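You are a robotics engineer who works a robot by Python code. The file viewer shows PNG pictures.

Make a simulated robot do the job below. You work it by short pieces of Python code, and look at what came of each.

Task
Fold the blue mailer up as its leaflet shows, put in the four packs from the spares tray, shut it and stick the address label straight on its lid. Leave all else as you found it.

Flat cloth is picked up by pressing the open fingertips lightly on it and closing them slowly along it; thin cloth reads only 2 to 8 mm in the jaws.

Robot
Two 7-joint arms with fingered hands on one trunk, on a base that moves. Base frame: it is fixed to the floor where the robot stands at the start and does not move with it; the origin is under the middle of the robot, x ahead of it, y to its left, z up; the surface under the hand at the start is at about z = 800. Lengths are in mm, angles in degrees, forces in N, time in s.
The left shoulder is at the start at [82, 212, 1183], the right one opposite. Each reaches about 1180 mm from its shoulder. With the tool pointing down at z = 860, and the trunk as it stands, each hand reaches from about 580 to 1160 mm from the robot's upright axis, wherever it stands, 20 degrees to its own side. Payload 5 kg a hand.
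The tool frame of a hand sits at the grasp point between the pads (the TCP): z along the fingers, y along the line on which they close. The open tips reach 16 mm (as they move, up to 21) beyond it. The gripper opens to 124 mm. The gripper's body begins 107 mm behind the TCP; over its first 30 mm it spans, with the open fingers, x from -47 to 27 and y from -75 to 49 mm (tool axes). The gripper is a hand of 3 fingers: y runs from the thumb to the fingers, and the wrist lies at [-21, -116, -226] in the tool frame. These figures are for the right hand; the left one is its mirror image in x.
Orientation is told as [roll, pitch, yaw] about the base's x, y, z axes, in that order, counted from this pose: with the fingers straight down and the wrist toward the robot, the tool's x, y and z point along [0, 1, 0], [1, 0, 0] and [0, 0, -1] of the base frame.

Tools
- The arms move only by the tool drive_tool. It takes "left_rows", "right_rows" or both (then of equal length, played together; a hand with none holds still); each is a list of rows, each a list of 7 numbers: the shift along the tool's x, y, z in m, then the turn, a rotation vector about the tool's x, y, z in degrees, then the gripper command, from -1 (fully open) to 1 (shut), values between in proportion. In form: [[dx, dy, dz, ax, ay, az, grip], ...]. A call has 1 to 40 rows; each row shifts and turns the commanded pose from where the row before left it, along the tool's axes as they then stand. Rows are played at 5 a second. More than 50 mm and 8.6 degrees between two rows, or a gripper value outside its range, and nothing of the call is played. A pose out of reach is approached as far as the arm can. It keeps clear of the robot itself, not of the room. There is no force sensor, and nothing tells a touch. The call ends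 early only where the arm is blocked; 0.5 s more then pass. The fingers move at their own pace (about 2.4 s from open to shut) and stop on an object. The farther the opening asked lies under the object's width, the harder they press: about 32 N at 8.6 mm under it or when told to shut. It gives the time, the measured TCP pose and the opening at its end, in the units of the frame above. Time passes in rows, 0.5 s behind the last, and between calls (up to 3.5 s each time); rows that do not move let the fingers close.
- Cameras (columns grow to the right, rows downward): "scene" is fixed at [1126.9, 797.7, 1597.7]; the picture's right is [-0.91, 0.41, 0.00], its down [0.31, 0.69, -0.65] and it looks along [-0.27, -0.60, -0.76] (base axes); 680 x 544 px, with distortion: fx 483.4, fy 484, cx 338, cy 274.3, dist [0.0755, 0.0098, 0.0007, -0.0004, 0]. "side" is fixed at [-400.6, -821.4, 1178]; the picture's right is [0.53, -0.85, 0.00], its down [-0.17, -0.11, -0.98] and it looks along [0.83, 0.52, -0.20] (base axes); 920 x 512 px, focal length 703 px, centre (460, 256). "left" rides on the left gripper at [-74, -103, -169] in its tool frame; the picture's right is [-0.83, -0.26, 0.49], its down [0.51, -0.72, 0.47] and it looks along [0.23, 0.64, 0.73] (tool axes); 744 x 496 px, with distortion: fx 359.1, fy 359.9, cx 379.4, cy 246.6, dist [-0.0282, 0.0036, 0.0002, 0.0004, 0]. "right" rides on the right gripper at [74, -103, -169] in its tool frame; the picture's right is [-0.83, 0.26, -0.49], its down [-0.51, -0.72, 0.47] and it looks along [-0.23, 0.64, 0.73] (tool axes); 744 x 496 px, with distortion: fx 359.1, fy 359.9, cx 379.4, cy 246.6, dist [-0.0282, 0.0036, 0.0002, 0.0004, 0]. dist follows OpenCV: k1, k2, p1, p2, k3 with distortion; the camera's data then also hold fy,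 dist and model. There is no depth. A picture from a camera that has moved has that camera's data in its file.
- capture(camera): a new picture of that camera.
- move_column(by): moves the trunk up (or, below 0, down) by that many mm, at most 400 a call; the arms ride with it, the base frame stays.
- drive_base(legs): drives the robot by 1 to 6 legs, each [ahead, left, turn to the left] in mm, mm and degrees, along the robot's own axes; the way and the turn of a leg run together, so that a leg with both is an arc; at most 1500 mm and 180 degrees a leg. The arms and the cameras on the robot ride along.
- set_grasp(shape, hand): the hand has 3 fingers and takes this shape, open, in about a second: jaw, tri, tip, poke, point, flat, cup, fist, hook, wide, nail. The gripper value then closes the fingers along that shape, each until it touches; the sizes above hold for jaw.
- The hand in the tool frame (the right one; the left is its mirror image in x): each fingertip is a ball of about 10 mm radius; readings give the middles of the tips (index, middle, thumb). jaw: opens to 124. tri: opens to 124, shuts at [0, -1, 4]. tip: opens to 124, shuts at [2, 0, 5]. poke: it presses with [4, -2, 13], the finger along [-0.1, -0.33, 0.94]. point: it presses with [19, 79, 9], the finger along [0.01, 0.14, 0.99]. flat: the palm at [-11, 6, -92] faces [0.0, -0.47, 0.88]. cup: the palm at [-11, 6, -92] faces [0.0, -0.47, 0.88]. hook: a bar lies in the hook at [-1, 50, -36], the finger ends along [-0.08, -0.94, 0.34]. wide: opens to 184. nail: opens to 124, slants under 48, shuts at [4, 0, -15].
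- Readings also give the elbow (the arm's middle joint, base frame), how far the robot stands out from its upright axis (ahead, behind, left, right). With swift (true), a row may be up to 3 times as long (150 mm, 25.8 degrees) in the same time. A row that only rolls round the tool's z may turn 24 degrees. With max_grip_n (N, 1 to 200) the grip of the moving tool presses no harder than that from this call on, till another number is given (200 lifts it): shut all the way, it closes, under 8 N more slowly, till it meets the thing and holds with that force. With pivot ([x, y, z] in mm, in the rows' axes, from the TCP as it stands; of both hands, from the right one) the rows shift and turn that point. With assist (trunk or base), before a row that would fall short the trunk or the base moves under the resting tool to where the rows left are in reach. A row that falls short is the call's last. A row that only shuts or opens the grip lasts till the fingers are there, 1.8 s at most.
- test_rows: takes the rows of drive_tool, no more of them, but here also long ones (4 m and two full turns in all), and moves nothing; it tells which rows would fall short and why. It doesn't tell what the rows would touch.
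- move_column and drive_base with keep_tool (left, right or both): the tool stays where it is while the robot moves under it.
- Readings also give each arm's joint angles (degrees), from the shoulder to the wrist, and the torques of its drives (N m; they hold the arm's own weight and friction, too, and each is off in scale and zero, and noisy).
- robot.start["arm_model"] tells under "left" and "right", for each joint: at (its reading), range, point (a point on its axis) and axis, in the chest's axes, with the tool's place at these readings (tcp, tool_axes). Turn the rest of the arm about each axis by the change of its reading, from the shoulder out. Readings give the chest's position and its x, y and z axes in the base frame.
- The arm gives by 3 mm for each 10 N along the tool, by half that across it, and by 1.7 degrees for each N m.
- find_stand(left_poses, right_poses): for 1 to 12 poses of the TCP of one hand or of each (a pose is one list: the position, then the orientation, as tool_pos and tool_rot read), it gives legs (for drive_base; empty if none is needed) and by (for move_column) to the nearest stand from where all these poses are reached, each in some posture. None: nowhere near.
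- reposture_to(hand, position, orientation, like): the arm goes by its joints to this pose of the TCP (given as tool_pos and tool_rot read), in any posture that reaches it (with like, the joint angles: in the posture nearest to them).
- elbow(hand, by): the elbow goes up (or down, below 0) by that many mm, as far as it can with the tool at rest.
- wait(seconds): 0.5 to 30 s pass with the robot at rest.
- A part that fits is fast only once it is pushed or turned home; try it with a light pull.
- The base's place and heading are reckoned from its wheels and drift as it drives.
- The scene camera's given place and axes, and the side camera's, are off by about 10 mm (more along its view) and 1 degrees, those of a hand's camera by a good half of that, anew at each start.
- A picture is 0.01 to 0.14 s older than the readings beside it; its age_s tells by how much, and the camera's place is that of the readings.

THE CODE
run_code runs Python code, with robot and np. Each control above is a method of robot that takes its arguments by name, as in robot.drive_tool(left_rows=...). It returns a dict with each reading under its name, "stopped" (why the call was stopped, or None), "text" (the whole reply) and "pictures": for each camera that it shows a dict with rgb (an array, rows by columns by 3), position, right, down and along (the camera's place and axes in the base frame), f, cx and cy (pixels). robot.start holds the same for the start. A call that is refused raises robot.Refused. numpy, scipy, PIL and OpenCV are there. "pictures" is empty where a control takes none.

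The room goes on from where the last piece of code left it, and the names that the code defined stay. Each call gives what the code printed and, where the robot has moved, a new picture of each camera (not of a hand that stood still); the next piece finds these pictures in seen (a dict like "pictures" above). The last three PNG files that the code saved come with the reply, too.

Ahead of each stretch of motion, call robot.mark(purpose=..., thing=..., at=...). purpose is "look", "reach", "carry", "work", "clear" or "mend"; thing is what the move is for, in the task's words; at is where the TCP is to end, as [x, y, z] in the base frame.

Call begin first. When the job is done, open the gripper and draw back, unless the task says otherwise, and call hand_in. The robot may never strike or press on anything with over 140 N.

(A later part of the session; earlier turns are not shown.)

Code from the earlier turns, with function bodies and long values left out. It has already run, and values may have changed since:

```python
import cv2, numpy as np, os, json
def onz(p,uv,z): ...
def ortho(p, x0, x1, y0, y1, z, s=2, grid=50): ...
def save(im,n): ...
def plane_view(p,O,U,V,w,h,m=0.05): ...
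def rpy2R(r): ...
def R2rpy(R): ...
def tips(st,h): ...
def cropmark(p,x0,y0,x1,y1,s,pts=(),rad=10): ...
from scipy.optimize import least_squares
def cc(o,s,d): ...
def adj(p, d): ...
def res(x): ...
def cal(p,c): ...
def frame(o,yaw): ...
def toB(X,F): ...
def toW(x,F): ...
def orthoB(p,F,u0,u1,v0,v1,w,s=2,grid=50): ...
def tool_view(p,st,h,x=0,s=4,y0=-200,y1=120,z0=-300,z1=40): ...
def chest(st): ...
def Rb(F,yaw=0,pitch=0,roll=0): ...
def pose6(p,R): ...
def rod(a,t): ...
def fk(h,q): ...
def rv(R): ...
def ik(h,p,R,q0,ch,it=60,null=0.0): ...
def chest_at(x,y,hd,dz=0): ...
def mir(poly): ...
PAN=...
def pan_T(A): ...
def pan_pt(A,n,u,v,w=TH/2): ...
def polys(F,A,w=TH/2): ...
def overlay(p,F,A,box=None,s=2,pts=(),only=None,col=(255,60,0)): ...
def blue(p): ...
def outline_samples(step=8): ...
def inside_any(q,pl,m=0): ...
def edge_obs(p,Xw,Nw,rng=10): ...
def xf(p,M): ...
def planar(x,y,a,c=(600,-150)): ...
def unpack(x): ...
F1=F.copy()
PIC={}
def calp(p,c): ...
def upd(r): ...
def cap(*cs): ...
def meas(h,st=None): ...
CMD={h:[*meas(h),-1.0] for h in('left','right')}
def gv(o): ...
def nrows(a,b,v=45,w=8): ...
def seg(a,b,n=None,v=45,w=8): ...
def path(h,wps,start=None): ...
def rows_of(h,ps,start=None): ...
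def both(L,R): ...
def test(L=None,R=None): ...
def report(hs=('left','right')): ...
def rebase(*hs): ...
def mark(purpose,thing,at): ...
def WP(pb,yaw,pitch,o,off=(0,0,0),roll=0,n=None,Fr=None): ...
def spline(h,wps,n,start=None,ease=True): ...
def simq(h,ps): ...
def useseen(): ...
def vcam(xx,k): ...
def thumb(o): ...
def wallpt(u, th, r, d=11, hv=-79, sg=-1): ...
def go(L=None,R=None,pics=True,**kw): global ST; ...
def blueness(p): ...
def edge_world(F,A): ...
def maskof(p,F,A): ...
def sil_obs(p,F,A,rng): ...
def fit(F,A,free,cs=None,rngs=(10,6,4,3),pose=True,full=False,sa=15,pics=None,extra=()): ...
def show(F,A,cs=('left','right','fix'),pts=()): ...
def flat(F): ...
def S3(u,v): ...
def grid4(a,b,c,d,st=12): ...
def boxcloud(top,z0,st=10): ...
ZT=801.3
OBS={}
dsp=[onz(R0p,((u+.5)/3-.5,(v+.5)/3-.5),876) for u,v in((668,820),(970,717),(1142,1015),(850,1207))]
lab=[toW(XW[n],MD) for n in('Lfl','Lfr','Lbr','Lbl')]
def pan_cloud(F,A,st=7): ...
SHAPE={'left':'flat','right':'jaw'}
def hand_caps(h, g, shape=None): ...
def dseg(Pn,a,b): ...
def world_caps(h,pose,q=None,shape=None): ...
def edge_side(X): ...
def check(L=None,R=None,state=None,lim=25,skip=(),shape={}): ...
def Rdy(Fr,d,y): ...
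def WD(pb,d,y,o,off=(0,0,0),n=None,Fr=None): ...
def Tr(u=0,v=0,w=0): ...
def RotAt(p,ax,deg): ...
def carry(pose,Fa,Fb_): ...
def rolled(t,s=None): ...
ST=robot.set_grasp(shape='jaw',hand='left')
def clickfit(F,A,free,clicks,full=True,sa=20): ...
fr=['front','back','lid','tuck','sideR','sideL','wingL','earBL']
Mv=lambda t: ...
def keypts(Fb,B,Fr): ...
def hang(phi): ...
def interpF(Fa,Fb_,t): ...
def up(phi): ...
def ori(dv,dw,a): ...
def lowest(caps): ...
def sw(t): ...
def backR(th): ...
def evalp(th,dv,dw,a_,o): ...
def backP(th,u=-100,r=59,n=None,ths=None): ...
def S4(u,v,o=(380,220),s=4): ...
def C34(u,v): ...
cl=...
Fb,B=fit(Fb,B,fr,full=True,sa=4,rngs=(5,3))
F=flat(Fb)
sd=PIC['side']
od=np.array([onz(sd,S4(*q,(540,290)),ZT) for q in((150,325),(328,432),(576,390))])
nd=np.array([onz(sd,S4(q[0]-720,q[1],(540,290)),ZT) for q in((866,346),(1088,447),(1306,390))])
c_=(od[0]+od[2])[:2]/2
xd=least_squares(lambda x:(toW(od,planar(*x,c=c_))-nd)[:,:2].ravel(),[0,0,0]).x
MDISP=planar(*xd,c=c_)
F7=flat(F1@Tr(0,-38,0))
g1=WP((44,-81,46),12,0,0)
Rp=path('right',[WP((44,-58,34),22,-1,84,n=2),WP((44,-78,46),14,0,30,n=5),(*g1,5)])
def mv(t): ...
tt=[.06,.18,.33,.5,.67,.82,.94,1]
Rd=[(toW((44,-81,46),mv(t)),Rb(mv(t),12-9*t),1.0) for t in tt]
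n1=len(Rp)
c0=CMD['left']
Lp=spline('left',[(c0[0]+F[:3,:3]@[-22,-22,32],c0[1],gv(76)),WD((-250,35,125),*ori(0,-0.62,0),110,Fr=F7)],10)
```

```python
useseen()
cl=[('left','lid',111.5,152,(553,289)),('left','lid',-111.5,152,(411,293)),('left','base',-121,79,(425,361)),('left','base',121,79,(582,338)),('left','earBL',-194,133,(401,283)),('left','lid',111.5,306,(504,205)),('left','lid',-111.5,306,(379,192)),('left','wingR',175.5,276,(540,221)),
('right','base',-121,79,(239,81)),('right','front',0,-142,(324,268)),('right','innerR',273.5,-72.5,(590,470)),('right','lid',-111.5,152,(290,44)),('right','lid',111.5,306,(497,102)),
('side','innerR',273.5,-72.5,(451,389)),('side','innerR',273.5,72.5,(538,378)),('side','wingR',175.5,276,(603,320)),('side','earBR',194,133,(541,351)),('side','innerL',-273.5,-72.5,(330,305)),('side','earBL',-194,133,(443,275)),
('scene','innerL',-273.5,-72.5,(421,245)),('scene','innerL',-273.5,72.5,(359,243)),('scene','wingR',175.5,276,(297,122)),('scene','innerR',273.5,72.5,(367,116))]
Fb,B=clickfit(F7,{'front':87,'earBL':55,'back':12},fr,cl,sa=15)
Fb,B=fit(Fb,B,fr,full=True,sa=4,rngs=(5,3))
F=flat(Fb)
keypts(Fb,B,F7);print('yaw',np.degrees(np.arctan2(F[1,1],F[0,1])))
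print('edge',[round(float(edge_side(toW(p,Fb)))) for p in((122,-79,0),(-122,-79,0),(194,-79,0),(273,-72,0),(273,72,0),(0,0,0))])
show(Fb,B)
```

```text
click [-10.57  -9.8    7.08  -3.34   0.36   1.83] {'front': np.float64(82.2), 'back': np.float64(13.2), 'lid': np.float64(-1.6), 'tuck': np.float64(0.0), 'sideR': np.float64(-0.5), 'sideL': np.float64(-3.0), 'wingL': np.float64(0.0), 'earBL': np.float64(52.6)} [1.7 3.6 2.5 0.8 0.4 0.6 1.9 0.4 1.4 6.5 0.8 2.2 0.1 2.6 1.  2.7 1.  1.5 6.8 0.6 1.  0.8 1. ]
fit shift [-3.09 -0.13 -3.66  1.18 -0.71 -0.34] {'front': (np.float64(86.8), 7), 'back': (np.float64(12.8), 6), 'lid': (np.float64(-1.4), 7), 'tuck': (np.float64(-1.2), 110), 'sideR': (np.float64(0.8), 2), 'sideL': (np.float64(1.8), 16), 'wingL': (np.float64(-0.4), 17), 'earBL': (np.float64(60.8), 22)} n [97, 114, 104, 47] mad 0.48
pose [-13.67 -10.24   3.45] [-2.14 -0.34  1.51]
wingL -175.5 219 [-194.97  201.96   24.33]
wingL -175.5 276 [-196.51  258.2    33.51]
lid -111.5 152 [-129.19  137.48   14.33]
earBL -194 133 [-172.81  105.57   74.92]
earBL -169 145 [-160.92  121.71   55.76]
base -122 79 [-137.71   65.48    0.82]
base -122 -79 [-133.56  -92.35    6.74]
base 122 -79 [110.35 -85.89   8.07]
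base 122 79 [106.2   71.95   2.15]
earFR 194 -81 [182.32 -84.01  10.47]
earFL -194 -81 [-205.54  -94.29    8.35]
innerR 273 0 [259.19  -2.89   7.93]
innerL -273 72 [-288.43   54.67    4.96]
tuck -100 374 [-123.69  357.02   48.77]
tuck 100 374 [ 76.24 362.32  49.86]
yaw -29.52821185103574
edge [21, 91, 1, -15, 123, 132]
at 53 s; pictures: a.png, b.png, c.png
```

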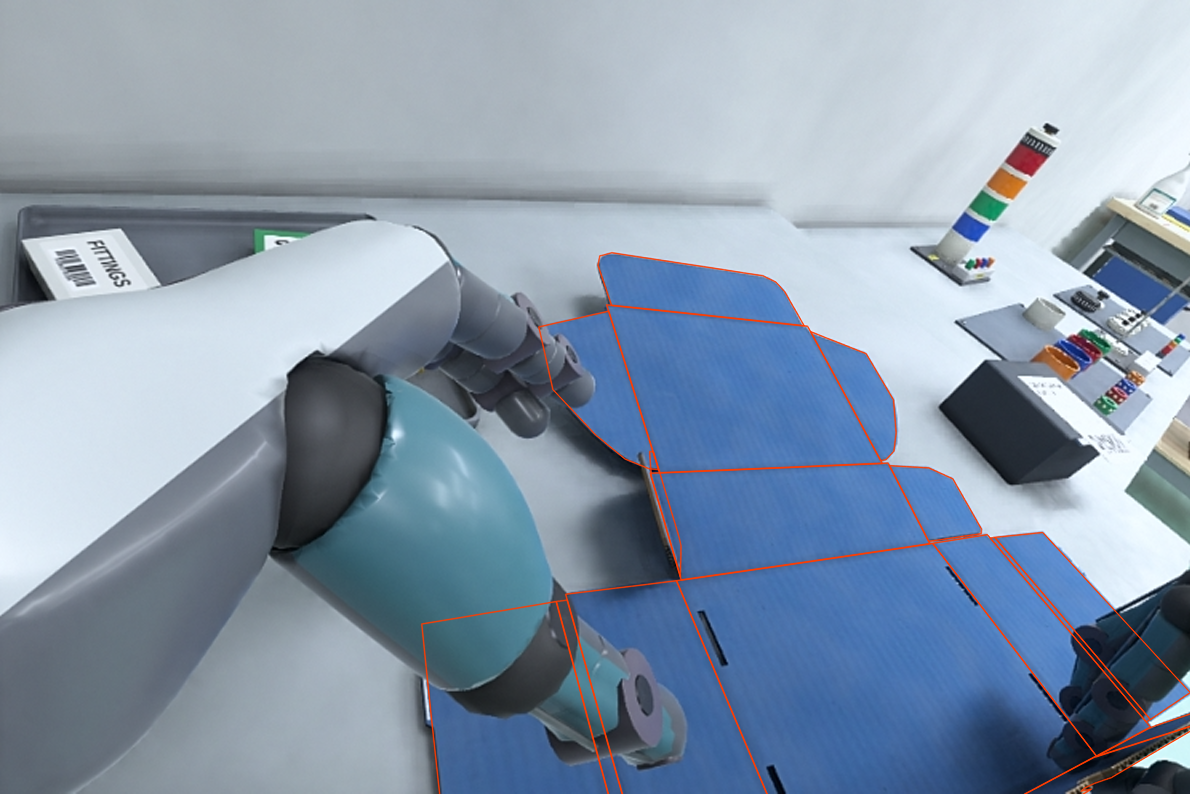

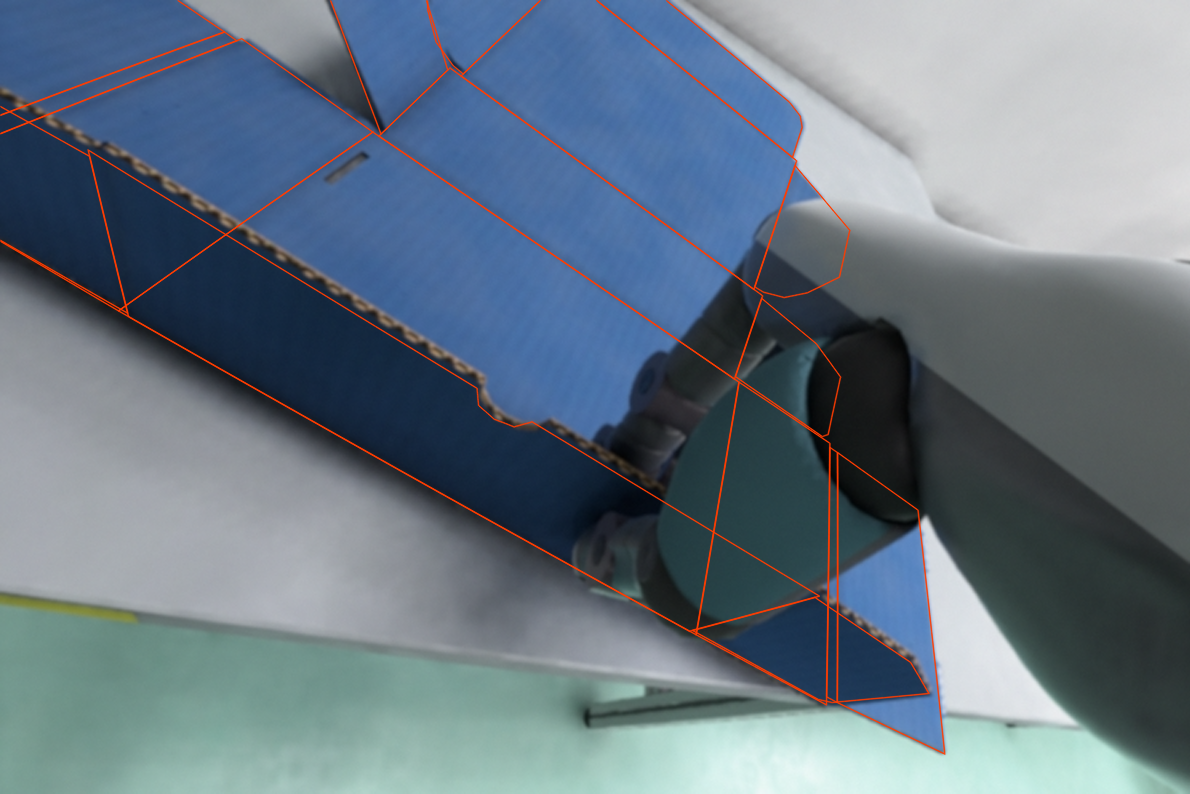

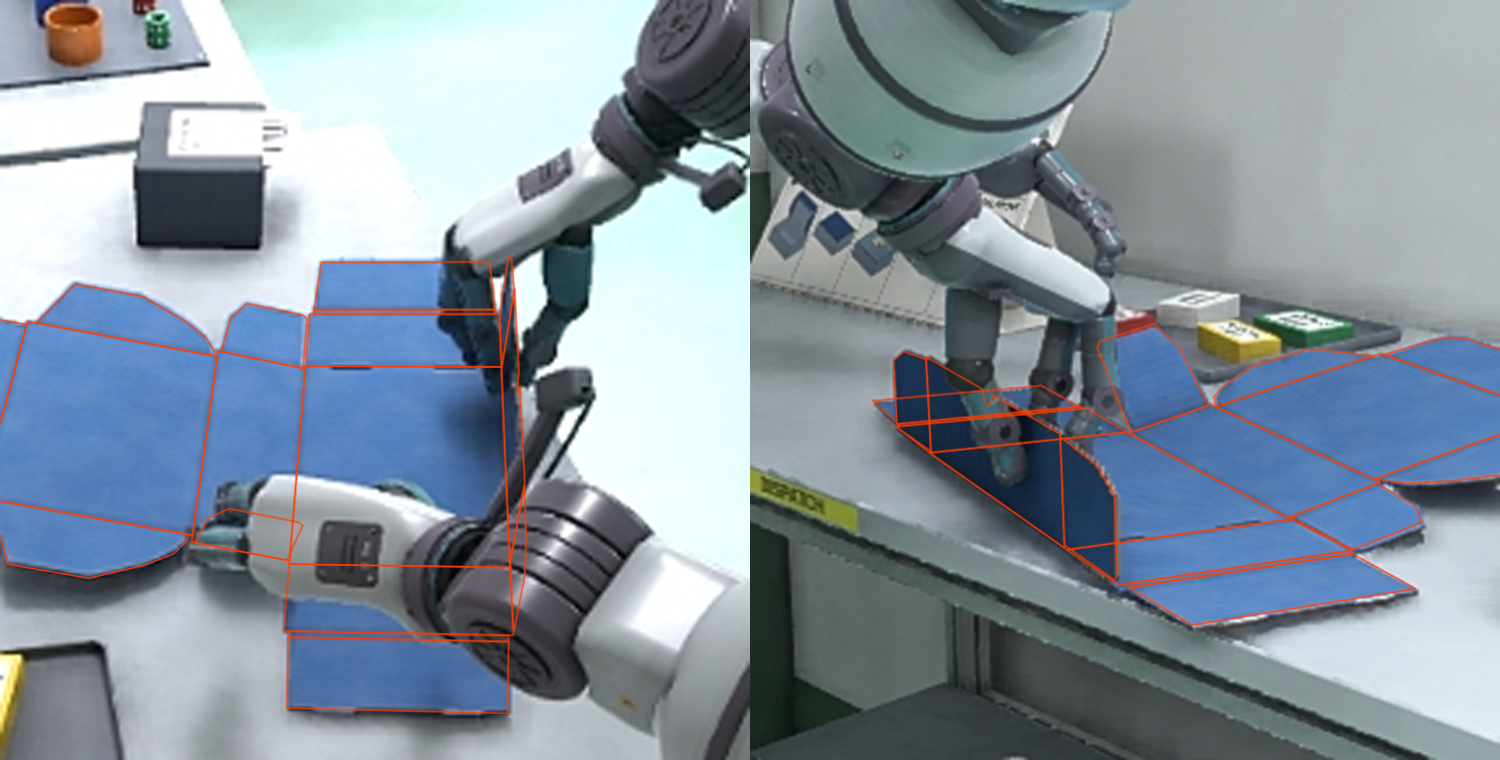

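```python
A={'front':87,'back':13,'earBL':58}
def earpt(th,phi,s=50,r=36): return pan_pt({'back':th,'earBL':phi},'earBL',-119-s,79+r)
pr=toB(CMD['right'][0],F);print(pr)
Rp=path('right',[WP(pr+[0,-4,-3],2,0,24,n=3)])
Rp+=spline('right',[WP((48,-80,100),5,0,44),WP((44,-40,108),10,0,64),WP((40,-8,60),14,0,80),WP((40,-6,26),15,0,80)],9,Rp[-1])
Rp+=path('right',[WP((40,-6,7),15,0,80,n=3)],Rp[-1])
e0=earpt(13,58);print(e0)
Lp=spline('left',[WP(e0+[-45,0,75],-80,32,56,roll=-15),WP(e0+[-24,0,42],-90,30,50,roll=-15)],12)
Lp2=path('left',[WP(e0,-90,28,44,roll=-15,n=3)],Lp[-1])
ths=[13,20,30,42,54,66,77,86,91];phs=[70,80,86,87,87,87,87,87,87]
Lf=[WP(earpt(t,p),-90,np.interp(p,[58,87],[28,10]),0,roll=np.interp(t,[13,91],[-15,15])) for t,p in zip(ths,phs)]
n1=len(Lp+Lp2)
check(Lp+Lp2+Lf,Rp,lambda i:(F,A if i<n1 else {**A,'back':ths[i-n1],'earBL':phs[i-n1]}),lim=25)
print(R2rpy(Lf[-1][1]),(Lf[-1][1][:,2]*-1)@F[:3,:3])
test(Lp+Lp2+Lf,Rp)
```

```text
[ 55.79 -72.25  46.  ]
[-145.5   104.54   50.41]
  near ('right', 'thb', 'front') -1.5 row 0
  near ('right', 'idx', 'base') -7.4 row 14
  near ('right', 'idx', 'table') -6.4 row 14
  near ('right', 'mid', 'base') -6.1 row 14
  near ('right', 'mid', 'table') -6.4 row 14
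  near ('right', 'thb', 'base') -6.7 row 14
  near ('right', 'thb', 'table') -6.4 row 14
  near ('left', 'mid', 'earBL') -2.2 row 15
  near ('left', 'idx', 'earBL') 1.0 row 19
  near ('left', 'thb', 'earBL') 0.6 row 20
  near ('right', 'mid', 'back') 6.0 row 23
  joints {'left': (32, 11, array([ 84.,  40., -41.,  71., 122., -83., -60.])), 'right': (4, 23, array([-51., 143.,  62., 119.,  43., -57.,  86.]))} {'left': array([ 78.,  51., -49., 106.,  93., -60., -56.]), 'right': array([-51., 143.,  62., 119.,  43., -57.,  86.])}
[  15.22   -9.66 -122.14] [-0.17 -0.25  0.95]
24 rows: every row is in reach
left fingertips at the last pose, as now bent (base frame): [[600.0, -78.0, 841.0], [621.0, -89.0, 847.0], [676.0, 27.0, 823.0]]
right fingertips at the last pose, as now bent (base frame): [[538.0, -141.0, 806.0], [532.0, -166.0, 808.0], [519.0, -148.0, 808.0]]
at 53 s; pictures: scene, side
```

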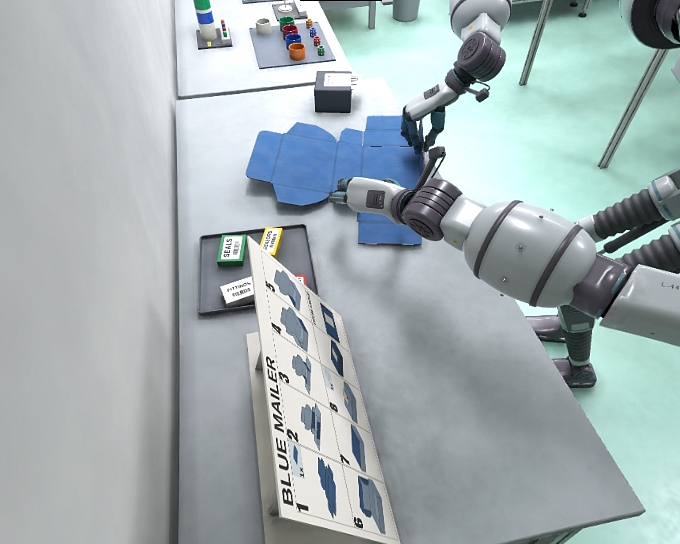

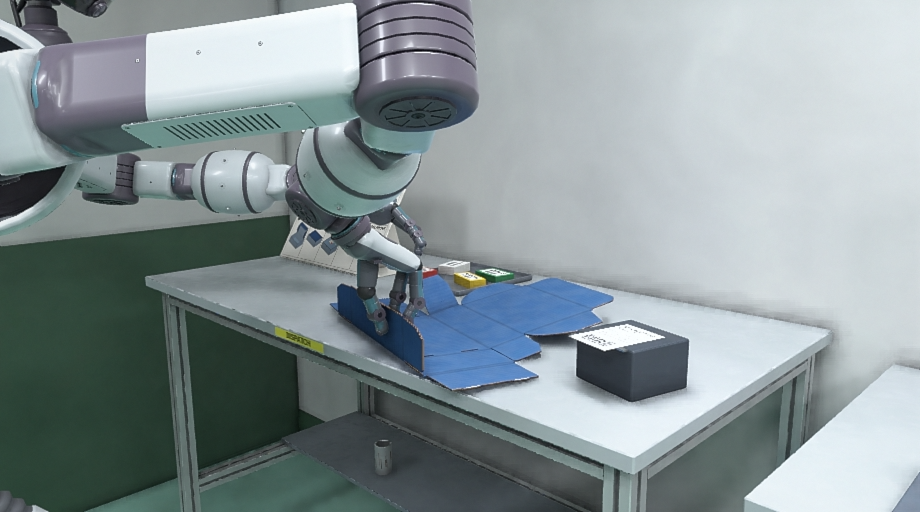

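```python
import inspect
cap('scene','side','left','right')
print(F,A)
show(F,A)
```

```text
[[  -0.49    0.87    0.    559.07]
 [  -0.87   -0.49    0.   -119.22]
 [   0.      0.      1.    801.95]
 [   0.      0.      0.      1.  ]] {'front': 87, 'back': 13, 'earBL': 58}
at 53 s; pictures: a.png, b.png, c.png
```

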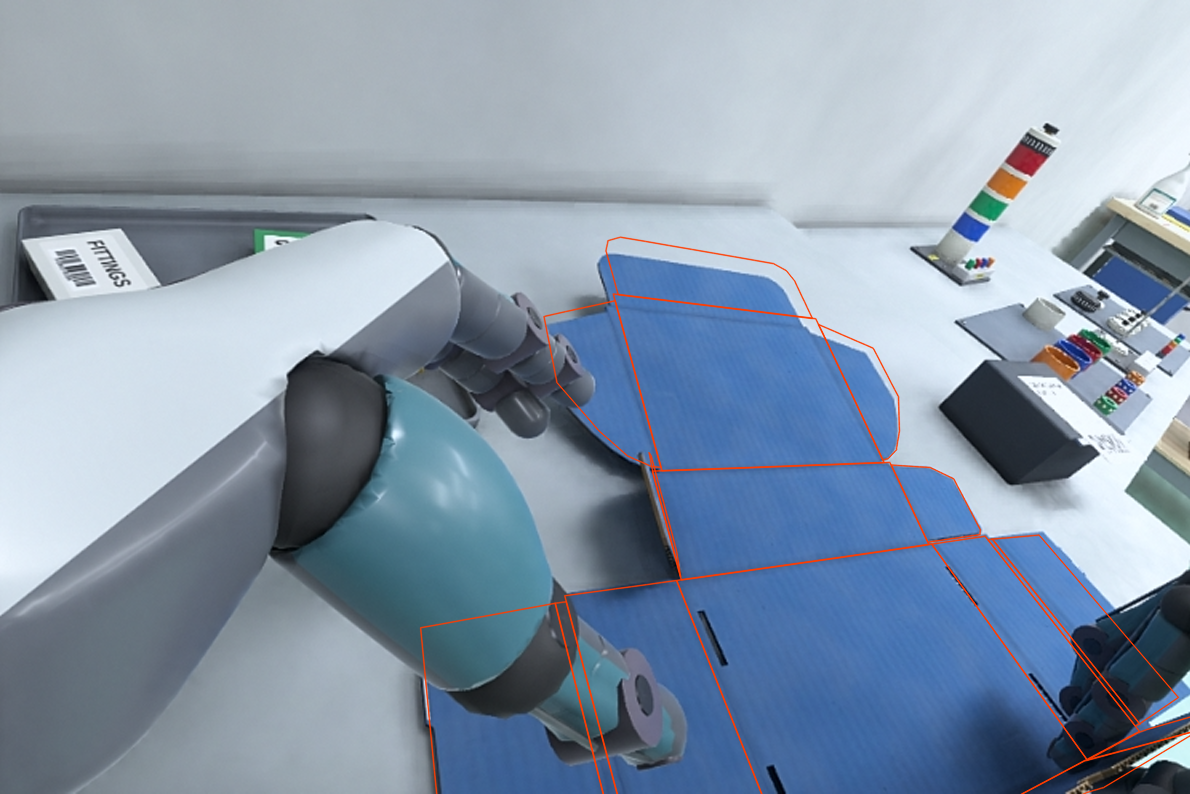

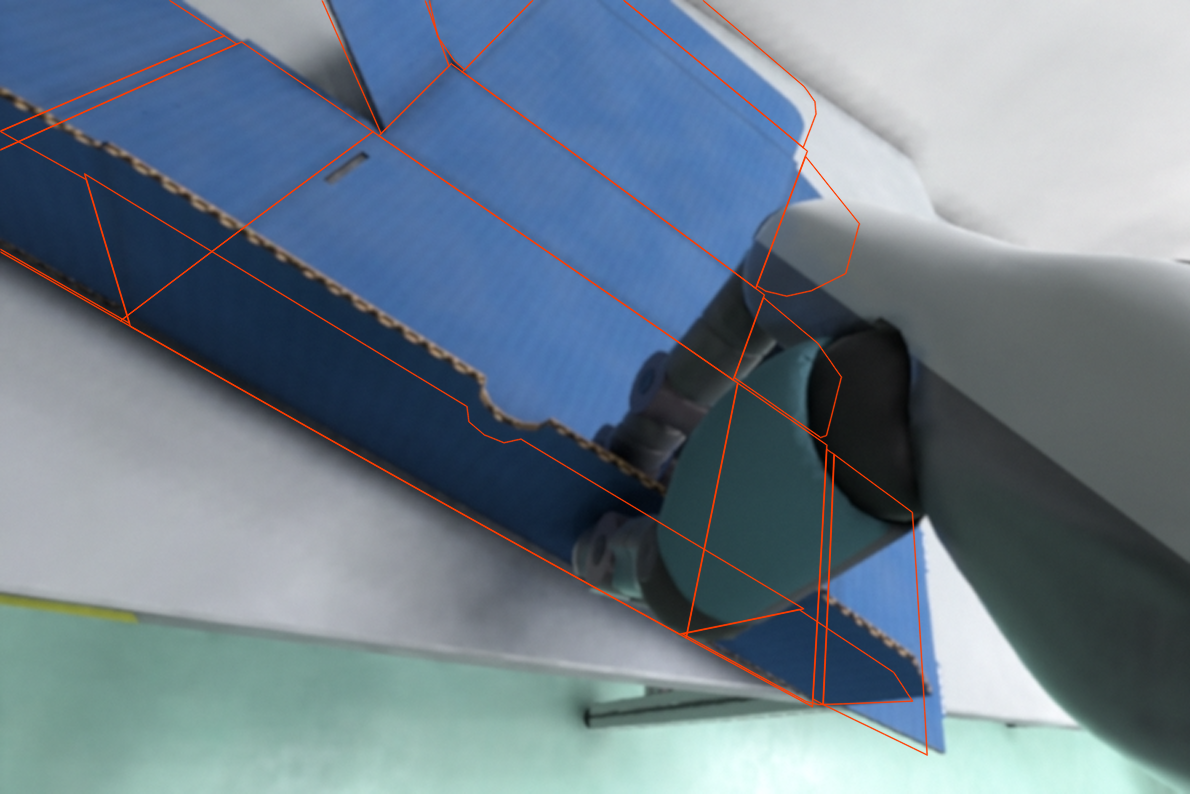

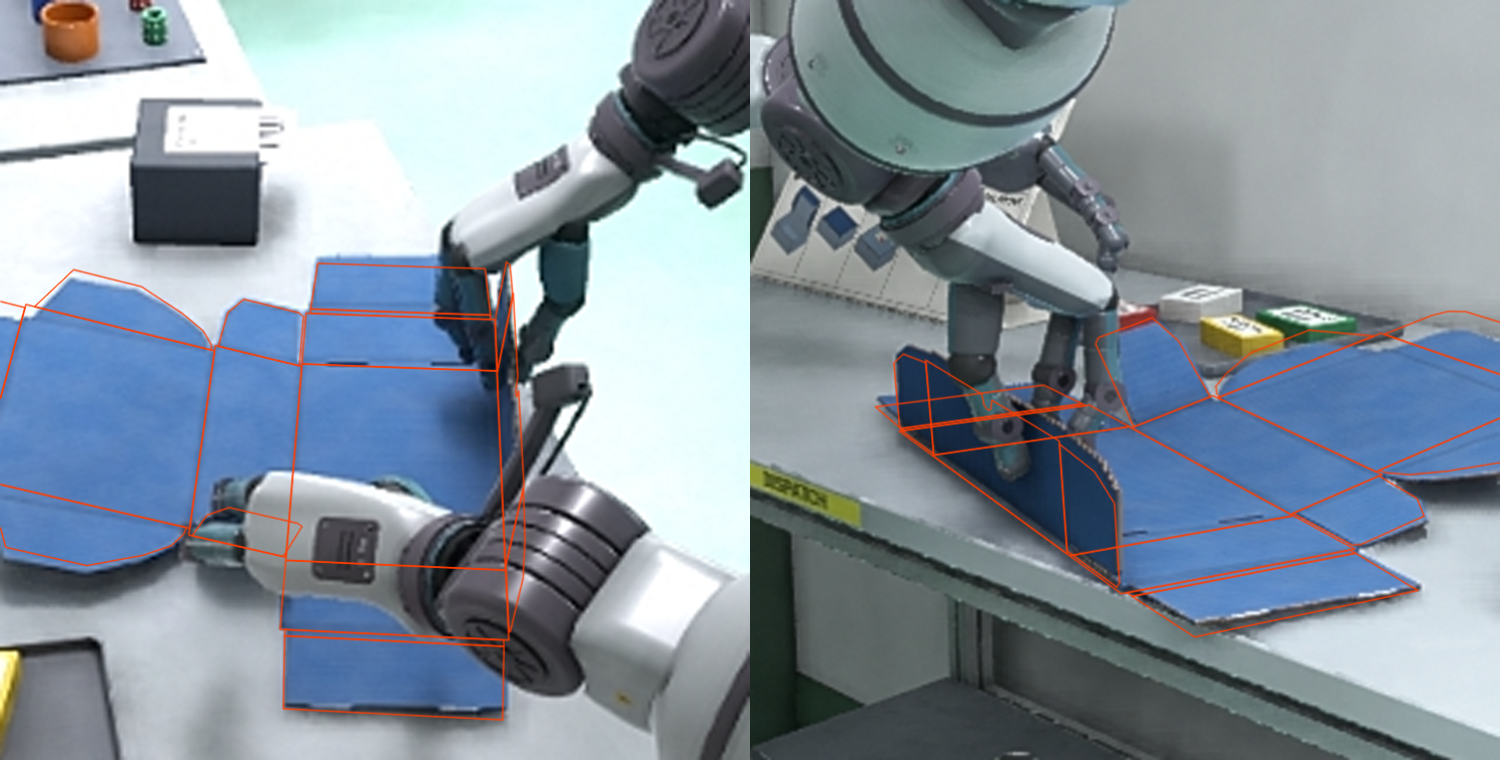

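```python
np.set_printoptions(precision=1,suppress=True)
def dump(h,ps,k=1):
    for i,(p,R,g) in list(enumerate(ps))[::k]:
        Rl=F[:3,:3].T@R
        print(i,toB(p,F),'d',np.round(Rl[:,2]*100),'y',np.round(Rl[:,1]*100),'g',round(g,2))
for n in ['Rp','Lp','Lp2','Lf']:
    print(n);dump(0,globals()[n])
print(PAN.keys()); print(SHAPE)
print(ST['text'])
```

```text
Rp
0 [ 55.8 -73.6  45. ] d [   0.    0. -100.] y [ -3. 100.   0.] g 0.87
1 [ 55.8 -74.9  44. ] d [   0.    0. -100.] y [ -3. 100.   0.] g 0.74
2 [ 55.8 -76.3  43. ] d [   0.    0. -100.] y [ -3. 100.   0.] g 0.61
3 [ 51.2 -78.8  64. ] d [   0.    0. -100.] y [ -5. 100.   0.] g 0.53
4 [ 48.6 -80.1  85.8] d [   0.    0. -100.] y [ -7. 100.   0.] g 0.42
5 [ 48.  -80.  100.1] d [   0.    0. -100.] y [ -9. 100.   0.] g 0.29
6 [ 45.8 -57.8 106.5] d [   0.    0. -100.] y [-14.  99.   0.] g 0.09
7 [ 43.2 -33.2 105.8] d [   0.    0. -100.] y [-18.  98.   0.] g -0.07
8 [ 41.  -16.5  85.2] d [   0.    0. -100.] y [-21.  98.   0.] g -0.18
9 [40.  -8.1 60.9] d [   0.    0. -100.] y [-24.  97.   0.] g -0.29
10 [40.  -6.5 41.9] d [   0.    0. -100.] y [-25.  97.   0.] g -0.29
11 [40. -6. 26.] d [   0.    0. -100.] y [-26.  97.   0.] g -0.29
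12 [40.  -6.  19.7] d [   0.    0. -100.] y [-26.  97.   0.] g -0.29
13 [40.  -6.  13.3] d [   0.    0. -100.] y [-26.  97.   0.] g -0.29
14 [40. -6.  7.] d [   0.    0. -100.] y [-26.  97.   0.] g -0.29
Lp
0 [-236.3   55.9  125.1] d [ 78.  -4. -63.] y [ 9. 99.  5.] g -0.72
1 [-236.6   61.2  125.2] d [ 76.  -6. -64.] y [17. 98. 11.] g -0.64
2 [-235.5   67.   125.2] d [ 75.  -8. -66.] y [27. 95. 18.] g -0.56
3 [-232.7   72.9  125.3] d [ 72. -10. -68.] y [36. 90. 26.] g -0.47
4 [-228.1   78.8  125.3] d [ 70. -12. -71.] y [46. 82. 32.] g -0.37
5 [-221.9   84.6  125.4] d [ 67. -13. -73.] y [56. 73. 39.] g -0.28
6 [-214.5   90.1  125.4] d [ 64. -14. -75.] y [64. 63. 44.] g -0.18
7 [-206.4   95.3  125.4] d [ 61. -14. -78.] y [71. 51. 47.] g -0.08
8 [-198.3  100.1  125.4] d [ 59. -13. -80.] y [77. 40. 50.] g 0.01
9 [-190.7  104.4  125.4] d [ 56. -12. -82.] y [81. 29. 51.] g 0.09
10 [-180.3  105.4  111.7] d [ 53. -18. -83.] y [84. 20. 50.] g 0.15
11 [-169.5  104.5   92.4] d [ 50. -22. -84.] y [87. 13. 48.] g 0.19
Lp2
0 [-161.5  104.5   78.4] d [ 49. -23. -84.] y [87. 13. 47.] g 0.23
1 [-153.5  104.5   64.4] d [ 48. -23. -85.] y [88. 12. 46.] g 0.26
2 [-145.5  104.5   50.4] d [ 47. -23. -85.] y [88. 12. 45.] g 0.29
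Lf
0 [-136.1  103.5   54.9] d [ 35. -24. -90.] y [94.  9. 34.] g 1.0
1 [-127.7   96.    59.6] d [ 25. -21. -95.] y [97.  5. 24.] g 1.0
2 [-122.5   85.2   62.2] d [ 18. -14. -97.] y [98.  3. 18.] g 1.0
3 [-121.6   72.3   62.2] d [ 17.  -7. -98.] y [98.  1. 17.] g 1.0
4 [-121.6   59.8   59.5] d [ 17.   1. -98.] y [98. -0. 17.] g 1.0
5 [-121.6   48.    54.2] d [ 17.   9. -98.] y [98. -2. 17.] g 1.0
6 [-121.6   38.4   47.3] d [ 17.  16. -97.] y [98. -3. 17.] g 1.0
7 [-121.6   31.7   40.4] d [ 17.  22. -96.] y [98. -4. 17.] g 1.0
8 [-121.6   28.4   36.1] d [ 17.  25. -95.] y [98. -4. 17.] g 1.0
dict_keys(['base', 'front', 'back', 'lid', 'tuck', 'sideR', 'spineR', 'innerR', 'earBR', 'earFR', 'wingR', 'sideL', 'spineL', 'innerL', 'earBL', 'earFL', 'wingL'])
{'left': 'jaw', 'right': 'jaw'}
t: 53.2
left_tool_pos: [717.3, 59.1, 925.0]
left_tool_rot: [-51.6, -0.3, -31.3]
left_opening: 110.4
left_shape: jaw
left_fingertips: [[-9.6, 64.9, 4.8], [15.9, 63.5, 5.2], [-0.3, -66.1, 2.3]]
left_joint angles: [74.0, 71.2, -49.8, 109.8, 96.5, -31.3, 39.7]
left_joint torques: [25.01, 17.14, 16.58, 0.76, 0.53, 2.05, -0.91]
left_elbow: [499.7, 668.9, 1061.6]
right_tool_pos: [469.8, -133.0, 849.2]
right_tool_rot: [-0.1, -0.1, -28.3]
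right_opening: 0.1
right_shape: jaw
right_fingertips: [[9.9, 1.1, 4.8], [-14.4, 1.2, 2.9], [-1.2, -16.4, 2.1]]
right_joint angles: [-47.4, 142.3, 62.7, 130.6, 44.1, -72.7, 102.3]
right_joint torques: [33.0, 1.39, 15.2, 1.13, -1.02, -0.06, 0.31]
right_elbow: [125.4, -435.8, 1237.2]
left joints allow a turn about the tool's z of: [190.0, -150.0]
right joints allow a turn about the tool's z of: [30.0, -60.0]
trunk travel left (down, up): [-377.0, 186.0]
robot x, y, heading: [-36.0, 221.8, -31.7]
stands out: [820.0, 279.0, 745.0, 569.0]
chest position: [23.0, 189.1, 1187.1]
chest axes: [[0.7286, -0.4442, -0.5213], [0.5206, 0.8538, 0.0], [0.4451, -0.2714, 0.8534]]
at 53 s; pictures: none, as the robot has not moved
```

```python
mark('reach','blue mailer: hold its base, go to the back wall\'s ear',Rp[-1][0])
Lq=[tuple(CMD['left'])]*3+Lp
go(Lq,Rp,max_grip_n=20)
```

```text
t 57.3
left B [-168.6   99.7   91.5] err [ 0.9 -4.9 -1. ] rot [ 0.4  0.2 -0.1] open 49.6 q [83.4, 39.8, -40.8, 72.3, 121.5, -82.8, -59.9] elbow [-494. -266.  160.]
   tips [[-136.4, 94.6, 105.7], [-136.0, 118.3, 100.9], [-196.3, 94.3, 71.2]] tool [[-8.5, 34.2, 5.1], [15.7, 35.2, 4.2], [-0.1, -34.4, 4.5]] tq [39.77, 6.66, 12.49, 3.69, 2.36, 0.69, -0.84]
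right B [40.  -4.5 16.2] err [0.  1.5 9.2] rot [ 1.4  0.2 -0.1] open 79.4 q [-50.4, 143.0, 62.1, 120.1, 41.6, -57.4, 86.5] elbow [ 485. -218.  414.]
   tips [[17.9, 40.8, 12.7], [41.3, 47.1, 13.3], [53.1, -53.4, 10.9]] tool [[9.7, 49.4, 4.6], [-14.5, 49.5, 4.1], [0.0, -50.7, 4.0]] tq [28.61, 2.85, 10.98, 1.09, 0.48, 0.85, 0.2]
at 57 s; pictures: scene, right, left, side
```

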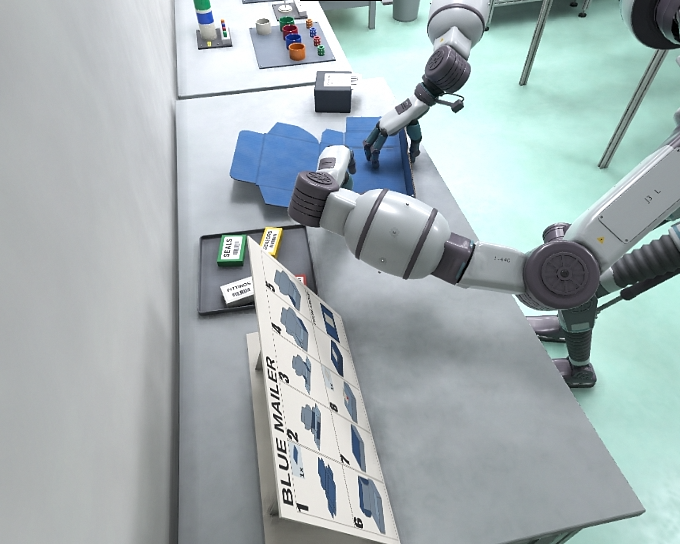

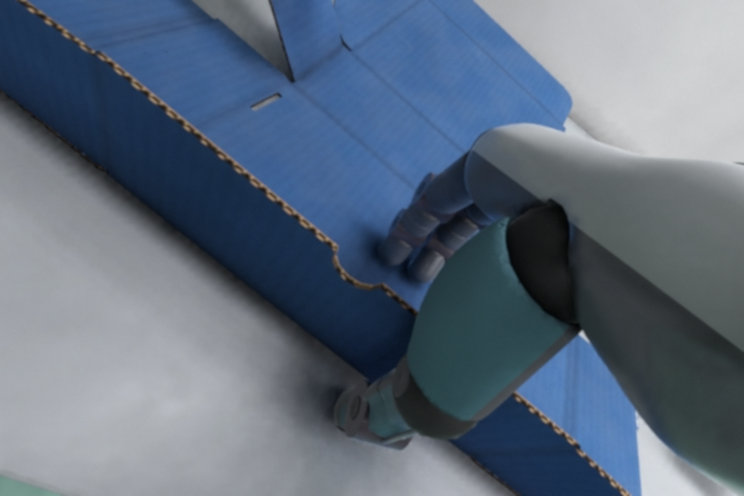

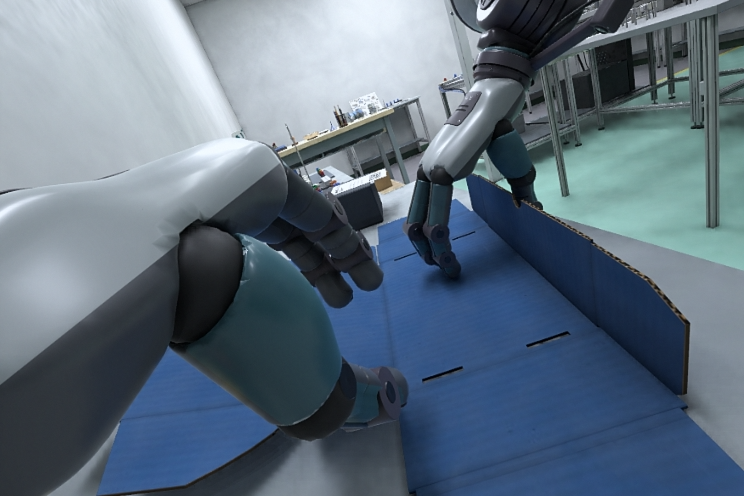

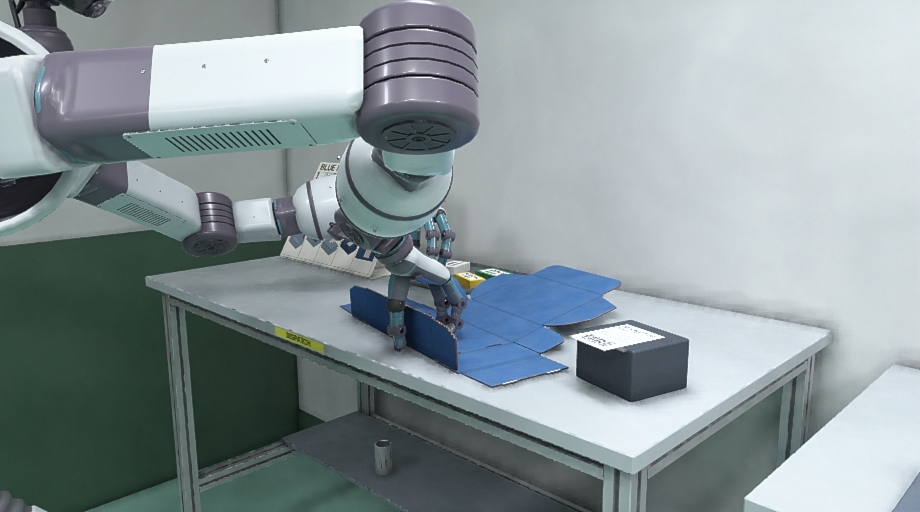

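```python
useseen()
Fo=F.copy()
show(F,A)
```

```text
at 57 s; pictures: a.png, b.png, c.png
```

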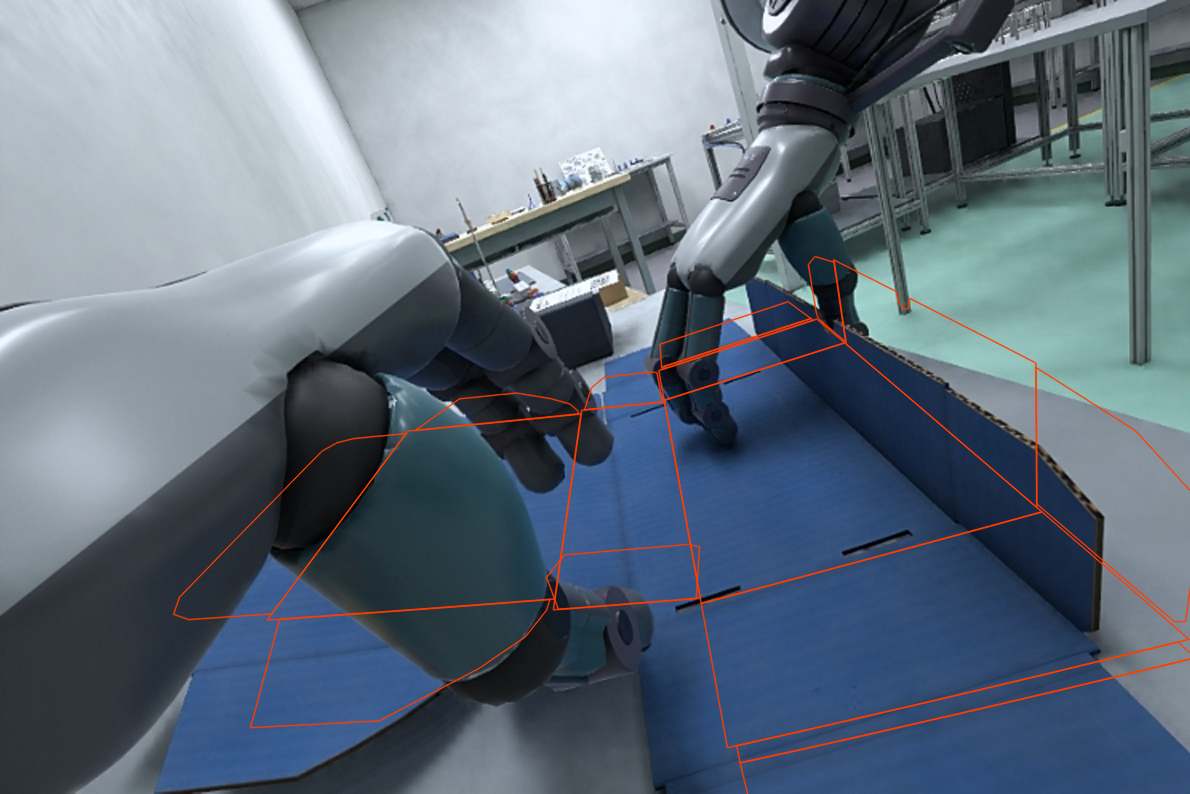

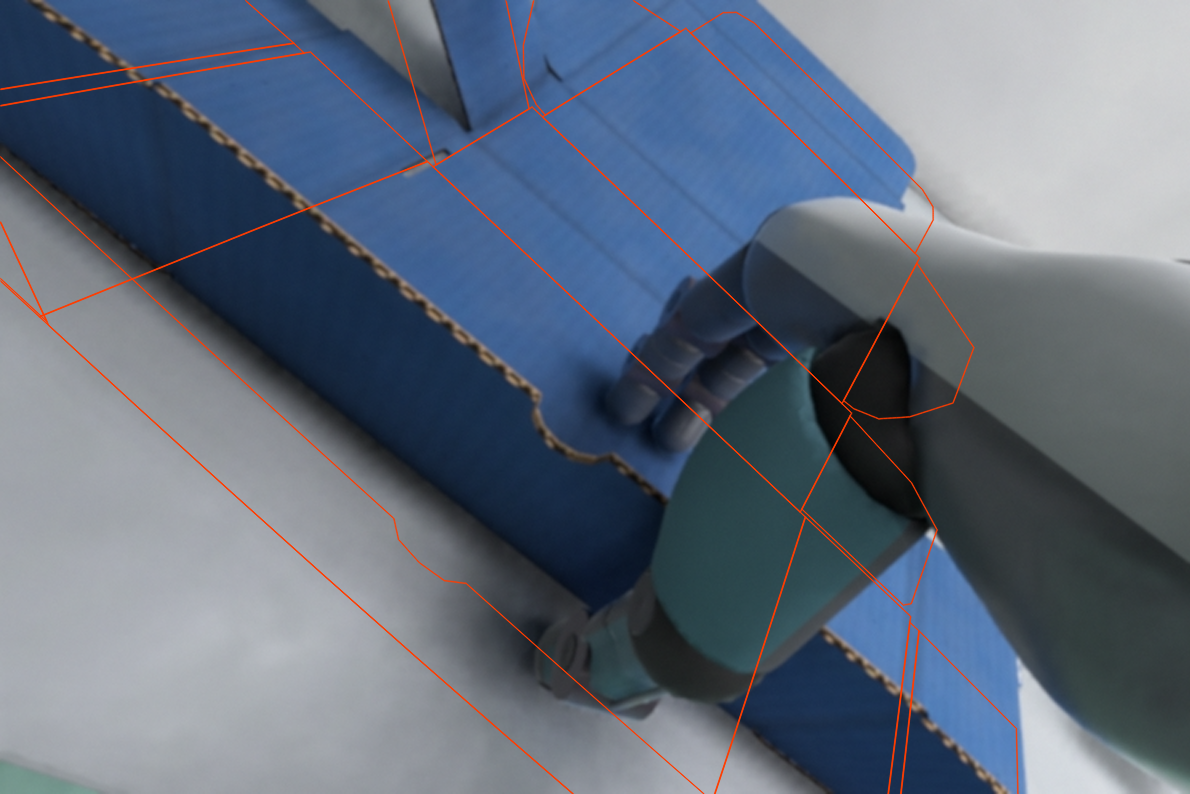

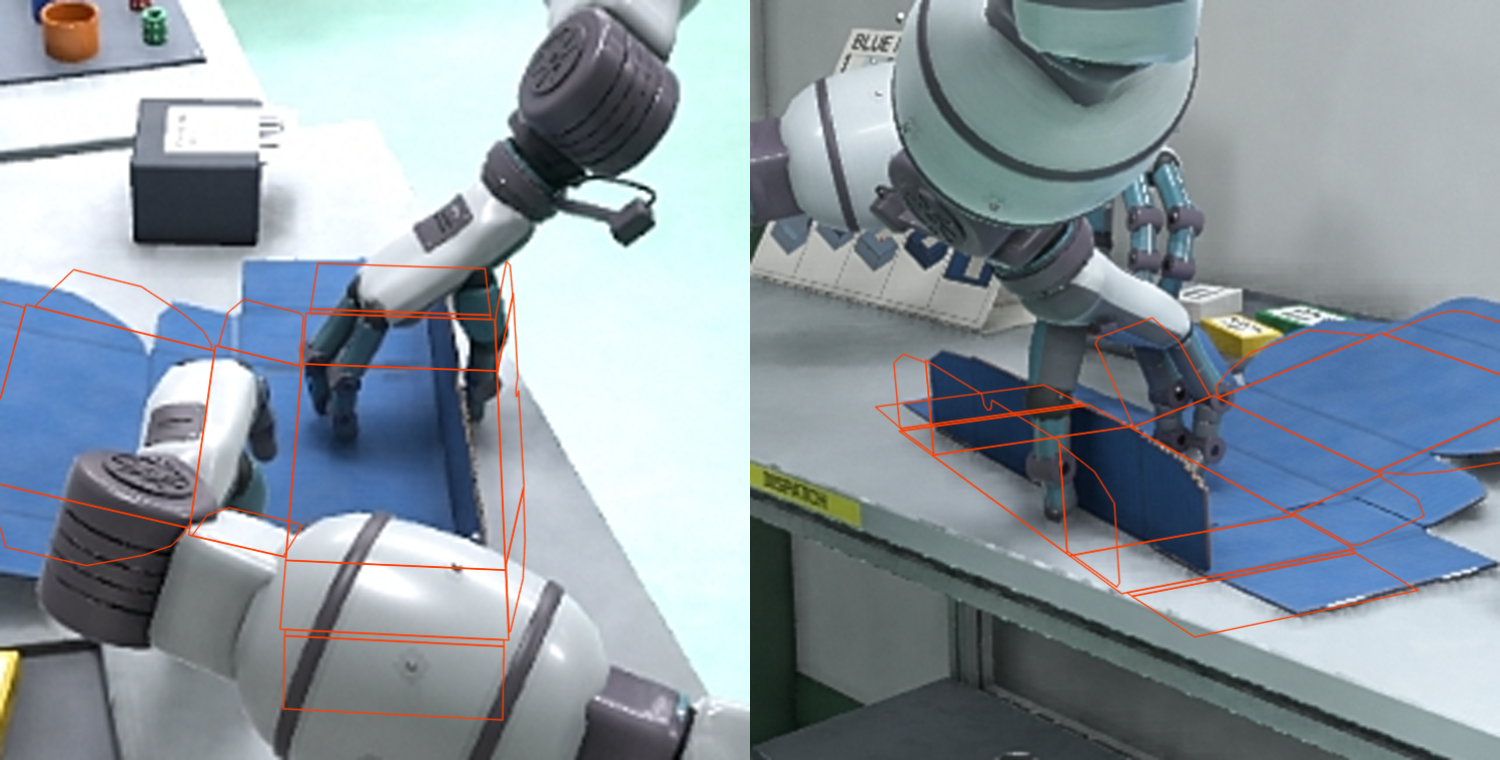

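```python
s=1.6
cl=[('left','earFL',-194,-79,(1098/s,630/s)),('left','base',-116,-41,(878/s,542/s)),('left','base',-116,41,(708/s,598/s)),
('left','base',116,-41,(742/s,376/s)),('right','base',-116,41,(425/s,162/s)),('right','earBL',-119,79,(468/s,130/s)),('right','back',-119,151.5,(562/s,80/s))]
F,A=clickfit(F,A,['front','back'],cl,full=False)
A['lid']=-5
F,A=fit(F,A,['front','back','earBL','lid'])
print(toB(F[:3,3],Fo),np.degrees(np.arctan2(F[1,0],F[0,0]))-np.degrees(np.arctan2(Fo[1,0],Fo[0,0])))
show(F,A);report()
```

```text
click [-1.1 41.6  0.   0.   0.   4.4] {'front': np.float64(87.0), 'back': np.float64(13.7)} [7.4 2.  1.6 0.5 3.6 5.8 9.1]
fit shift [-1.4  1.   0.   0.  -0.   0.1] {'front': (np.float64(88.4), 55), 'back': (np.float64(16.7), 0), 'earBL': (np.float64(63.2), 3), 'lid': (np.float64(-4.2), 5)} n [93, 190, 48, 27] mad 0.63
[-2.6 42.4  0. ] 4.497820185747585
left B [-161.1   70.1   91.5] err [ 0.5 -4.9 -1. ] rot [ 0.4  0.2 -0.1] open 49.6 q [83.4, 39.8, -40.8, 72.3, 121.5, -82.8, -59.9] elbow [-514. -269.  160.]
   tips [[-129.3, 62.5, 105.7], [-127.0, 86.1, 100.9], [-189.0, 66.9, 71.2]] tool [[-8.5, 34.2, 5.1], [15.7, 35.2, 4.2], [-0.1, -34.4, 4.5]] tq [39.77, 6.66, 12.49, 3.69, 2.36, 0.69, -0.84]
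right B [ 38.8 -50.1  16.2] err [0.1 1.5 9.2] rot [ 1.4  0.1 -0.1] open 79.4 q [-50.4, 143.0, 62.1, 120.1, 41.6, -57.4, 86.5] elbow [ 466. -297.  414.]
   tips [[20.3, -3.2, 12.7], [44.1, 1.2, 13.3], [48.0, -99.9, 10.9]] tool [[9.7, 49.4, 4.6], [-14.5, 49.5, 4.1], [0.0, -50.7, 4.0]] tq [28.61, 2.85, 10.98, 1.09, 0.48, 0.85, 0.2]
at 57 s; pictures: a.png, b.png, c.png
```

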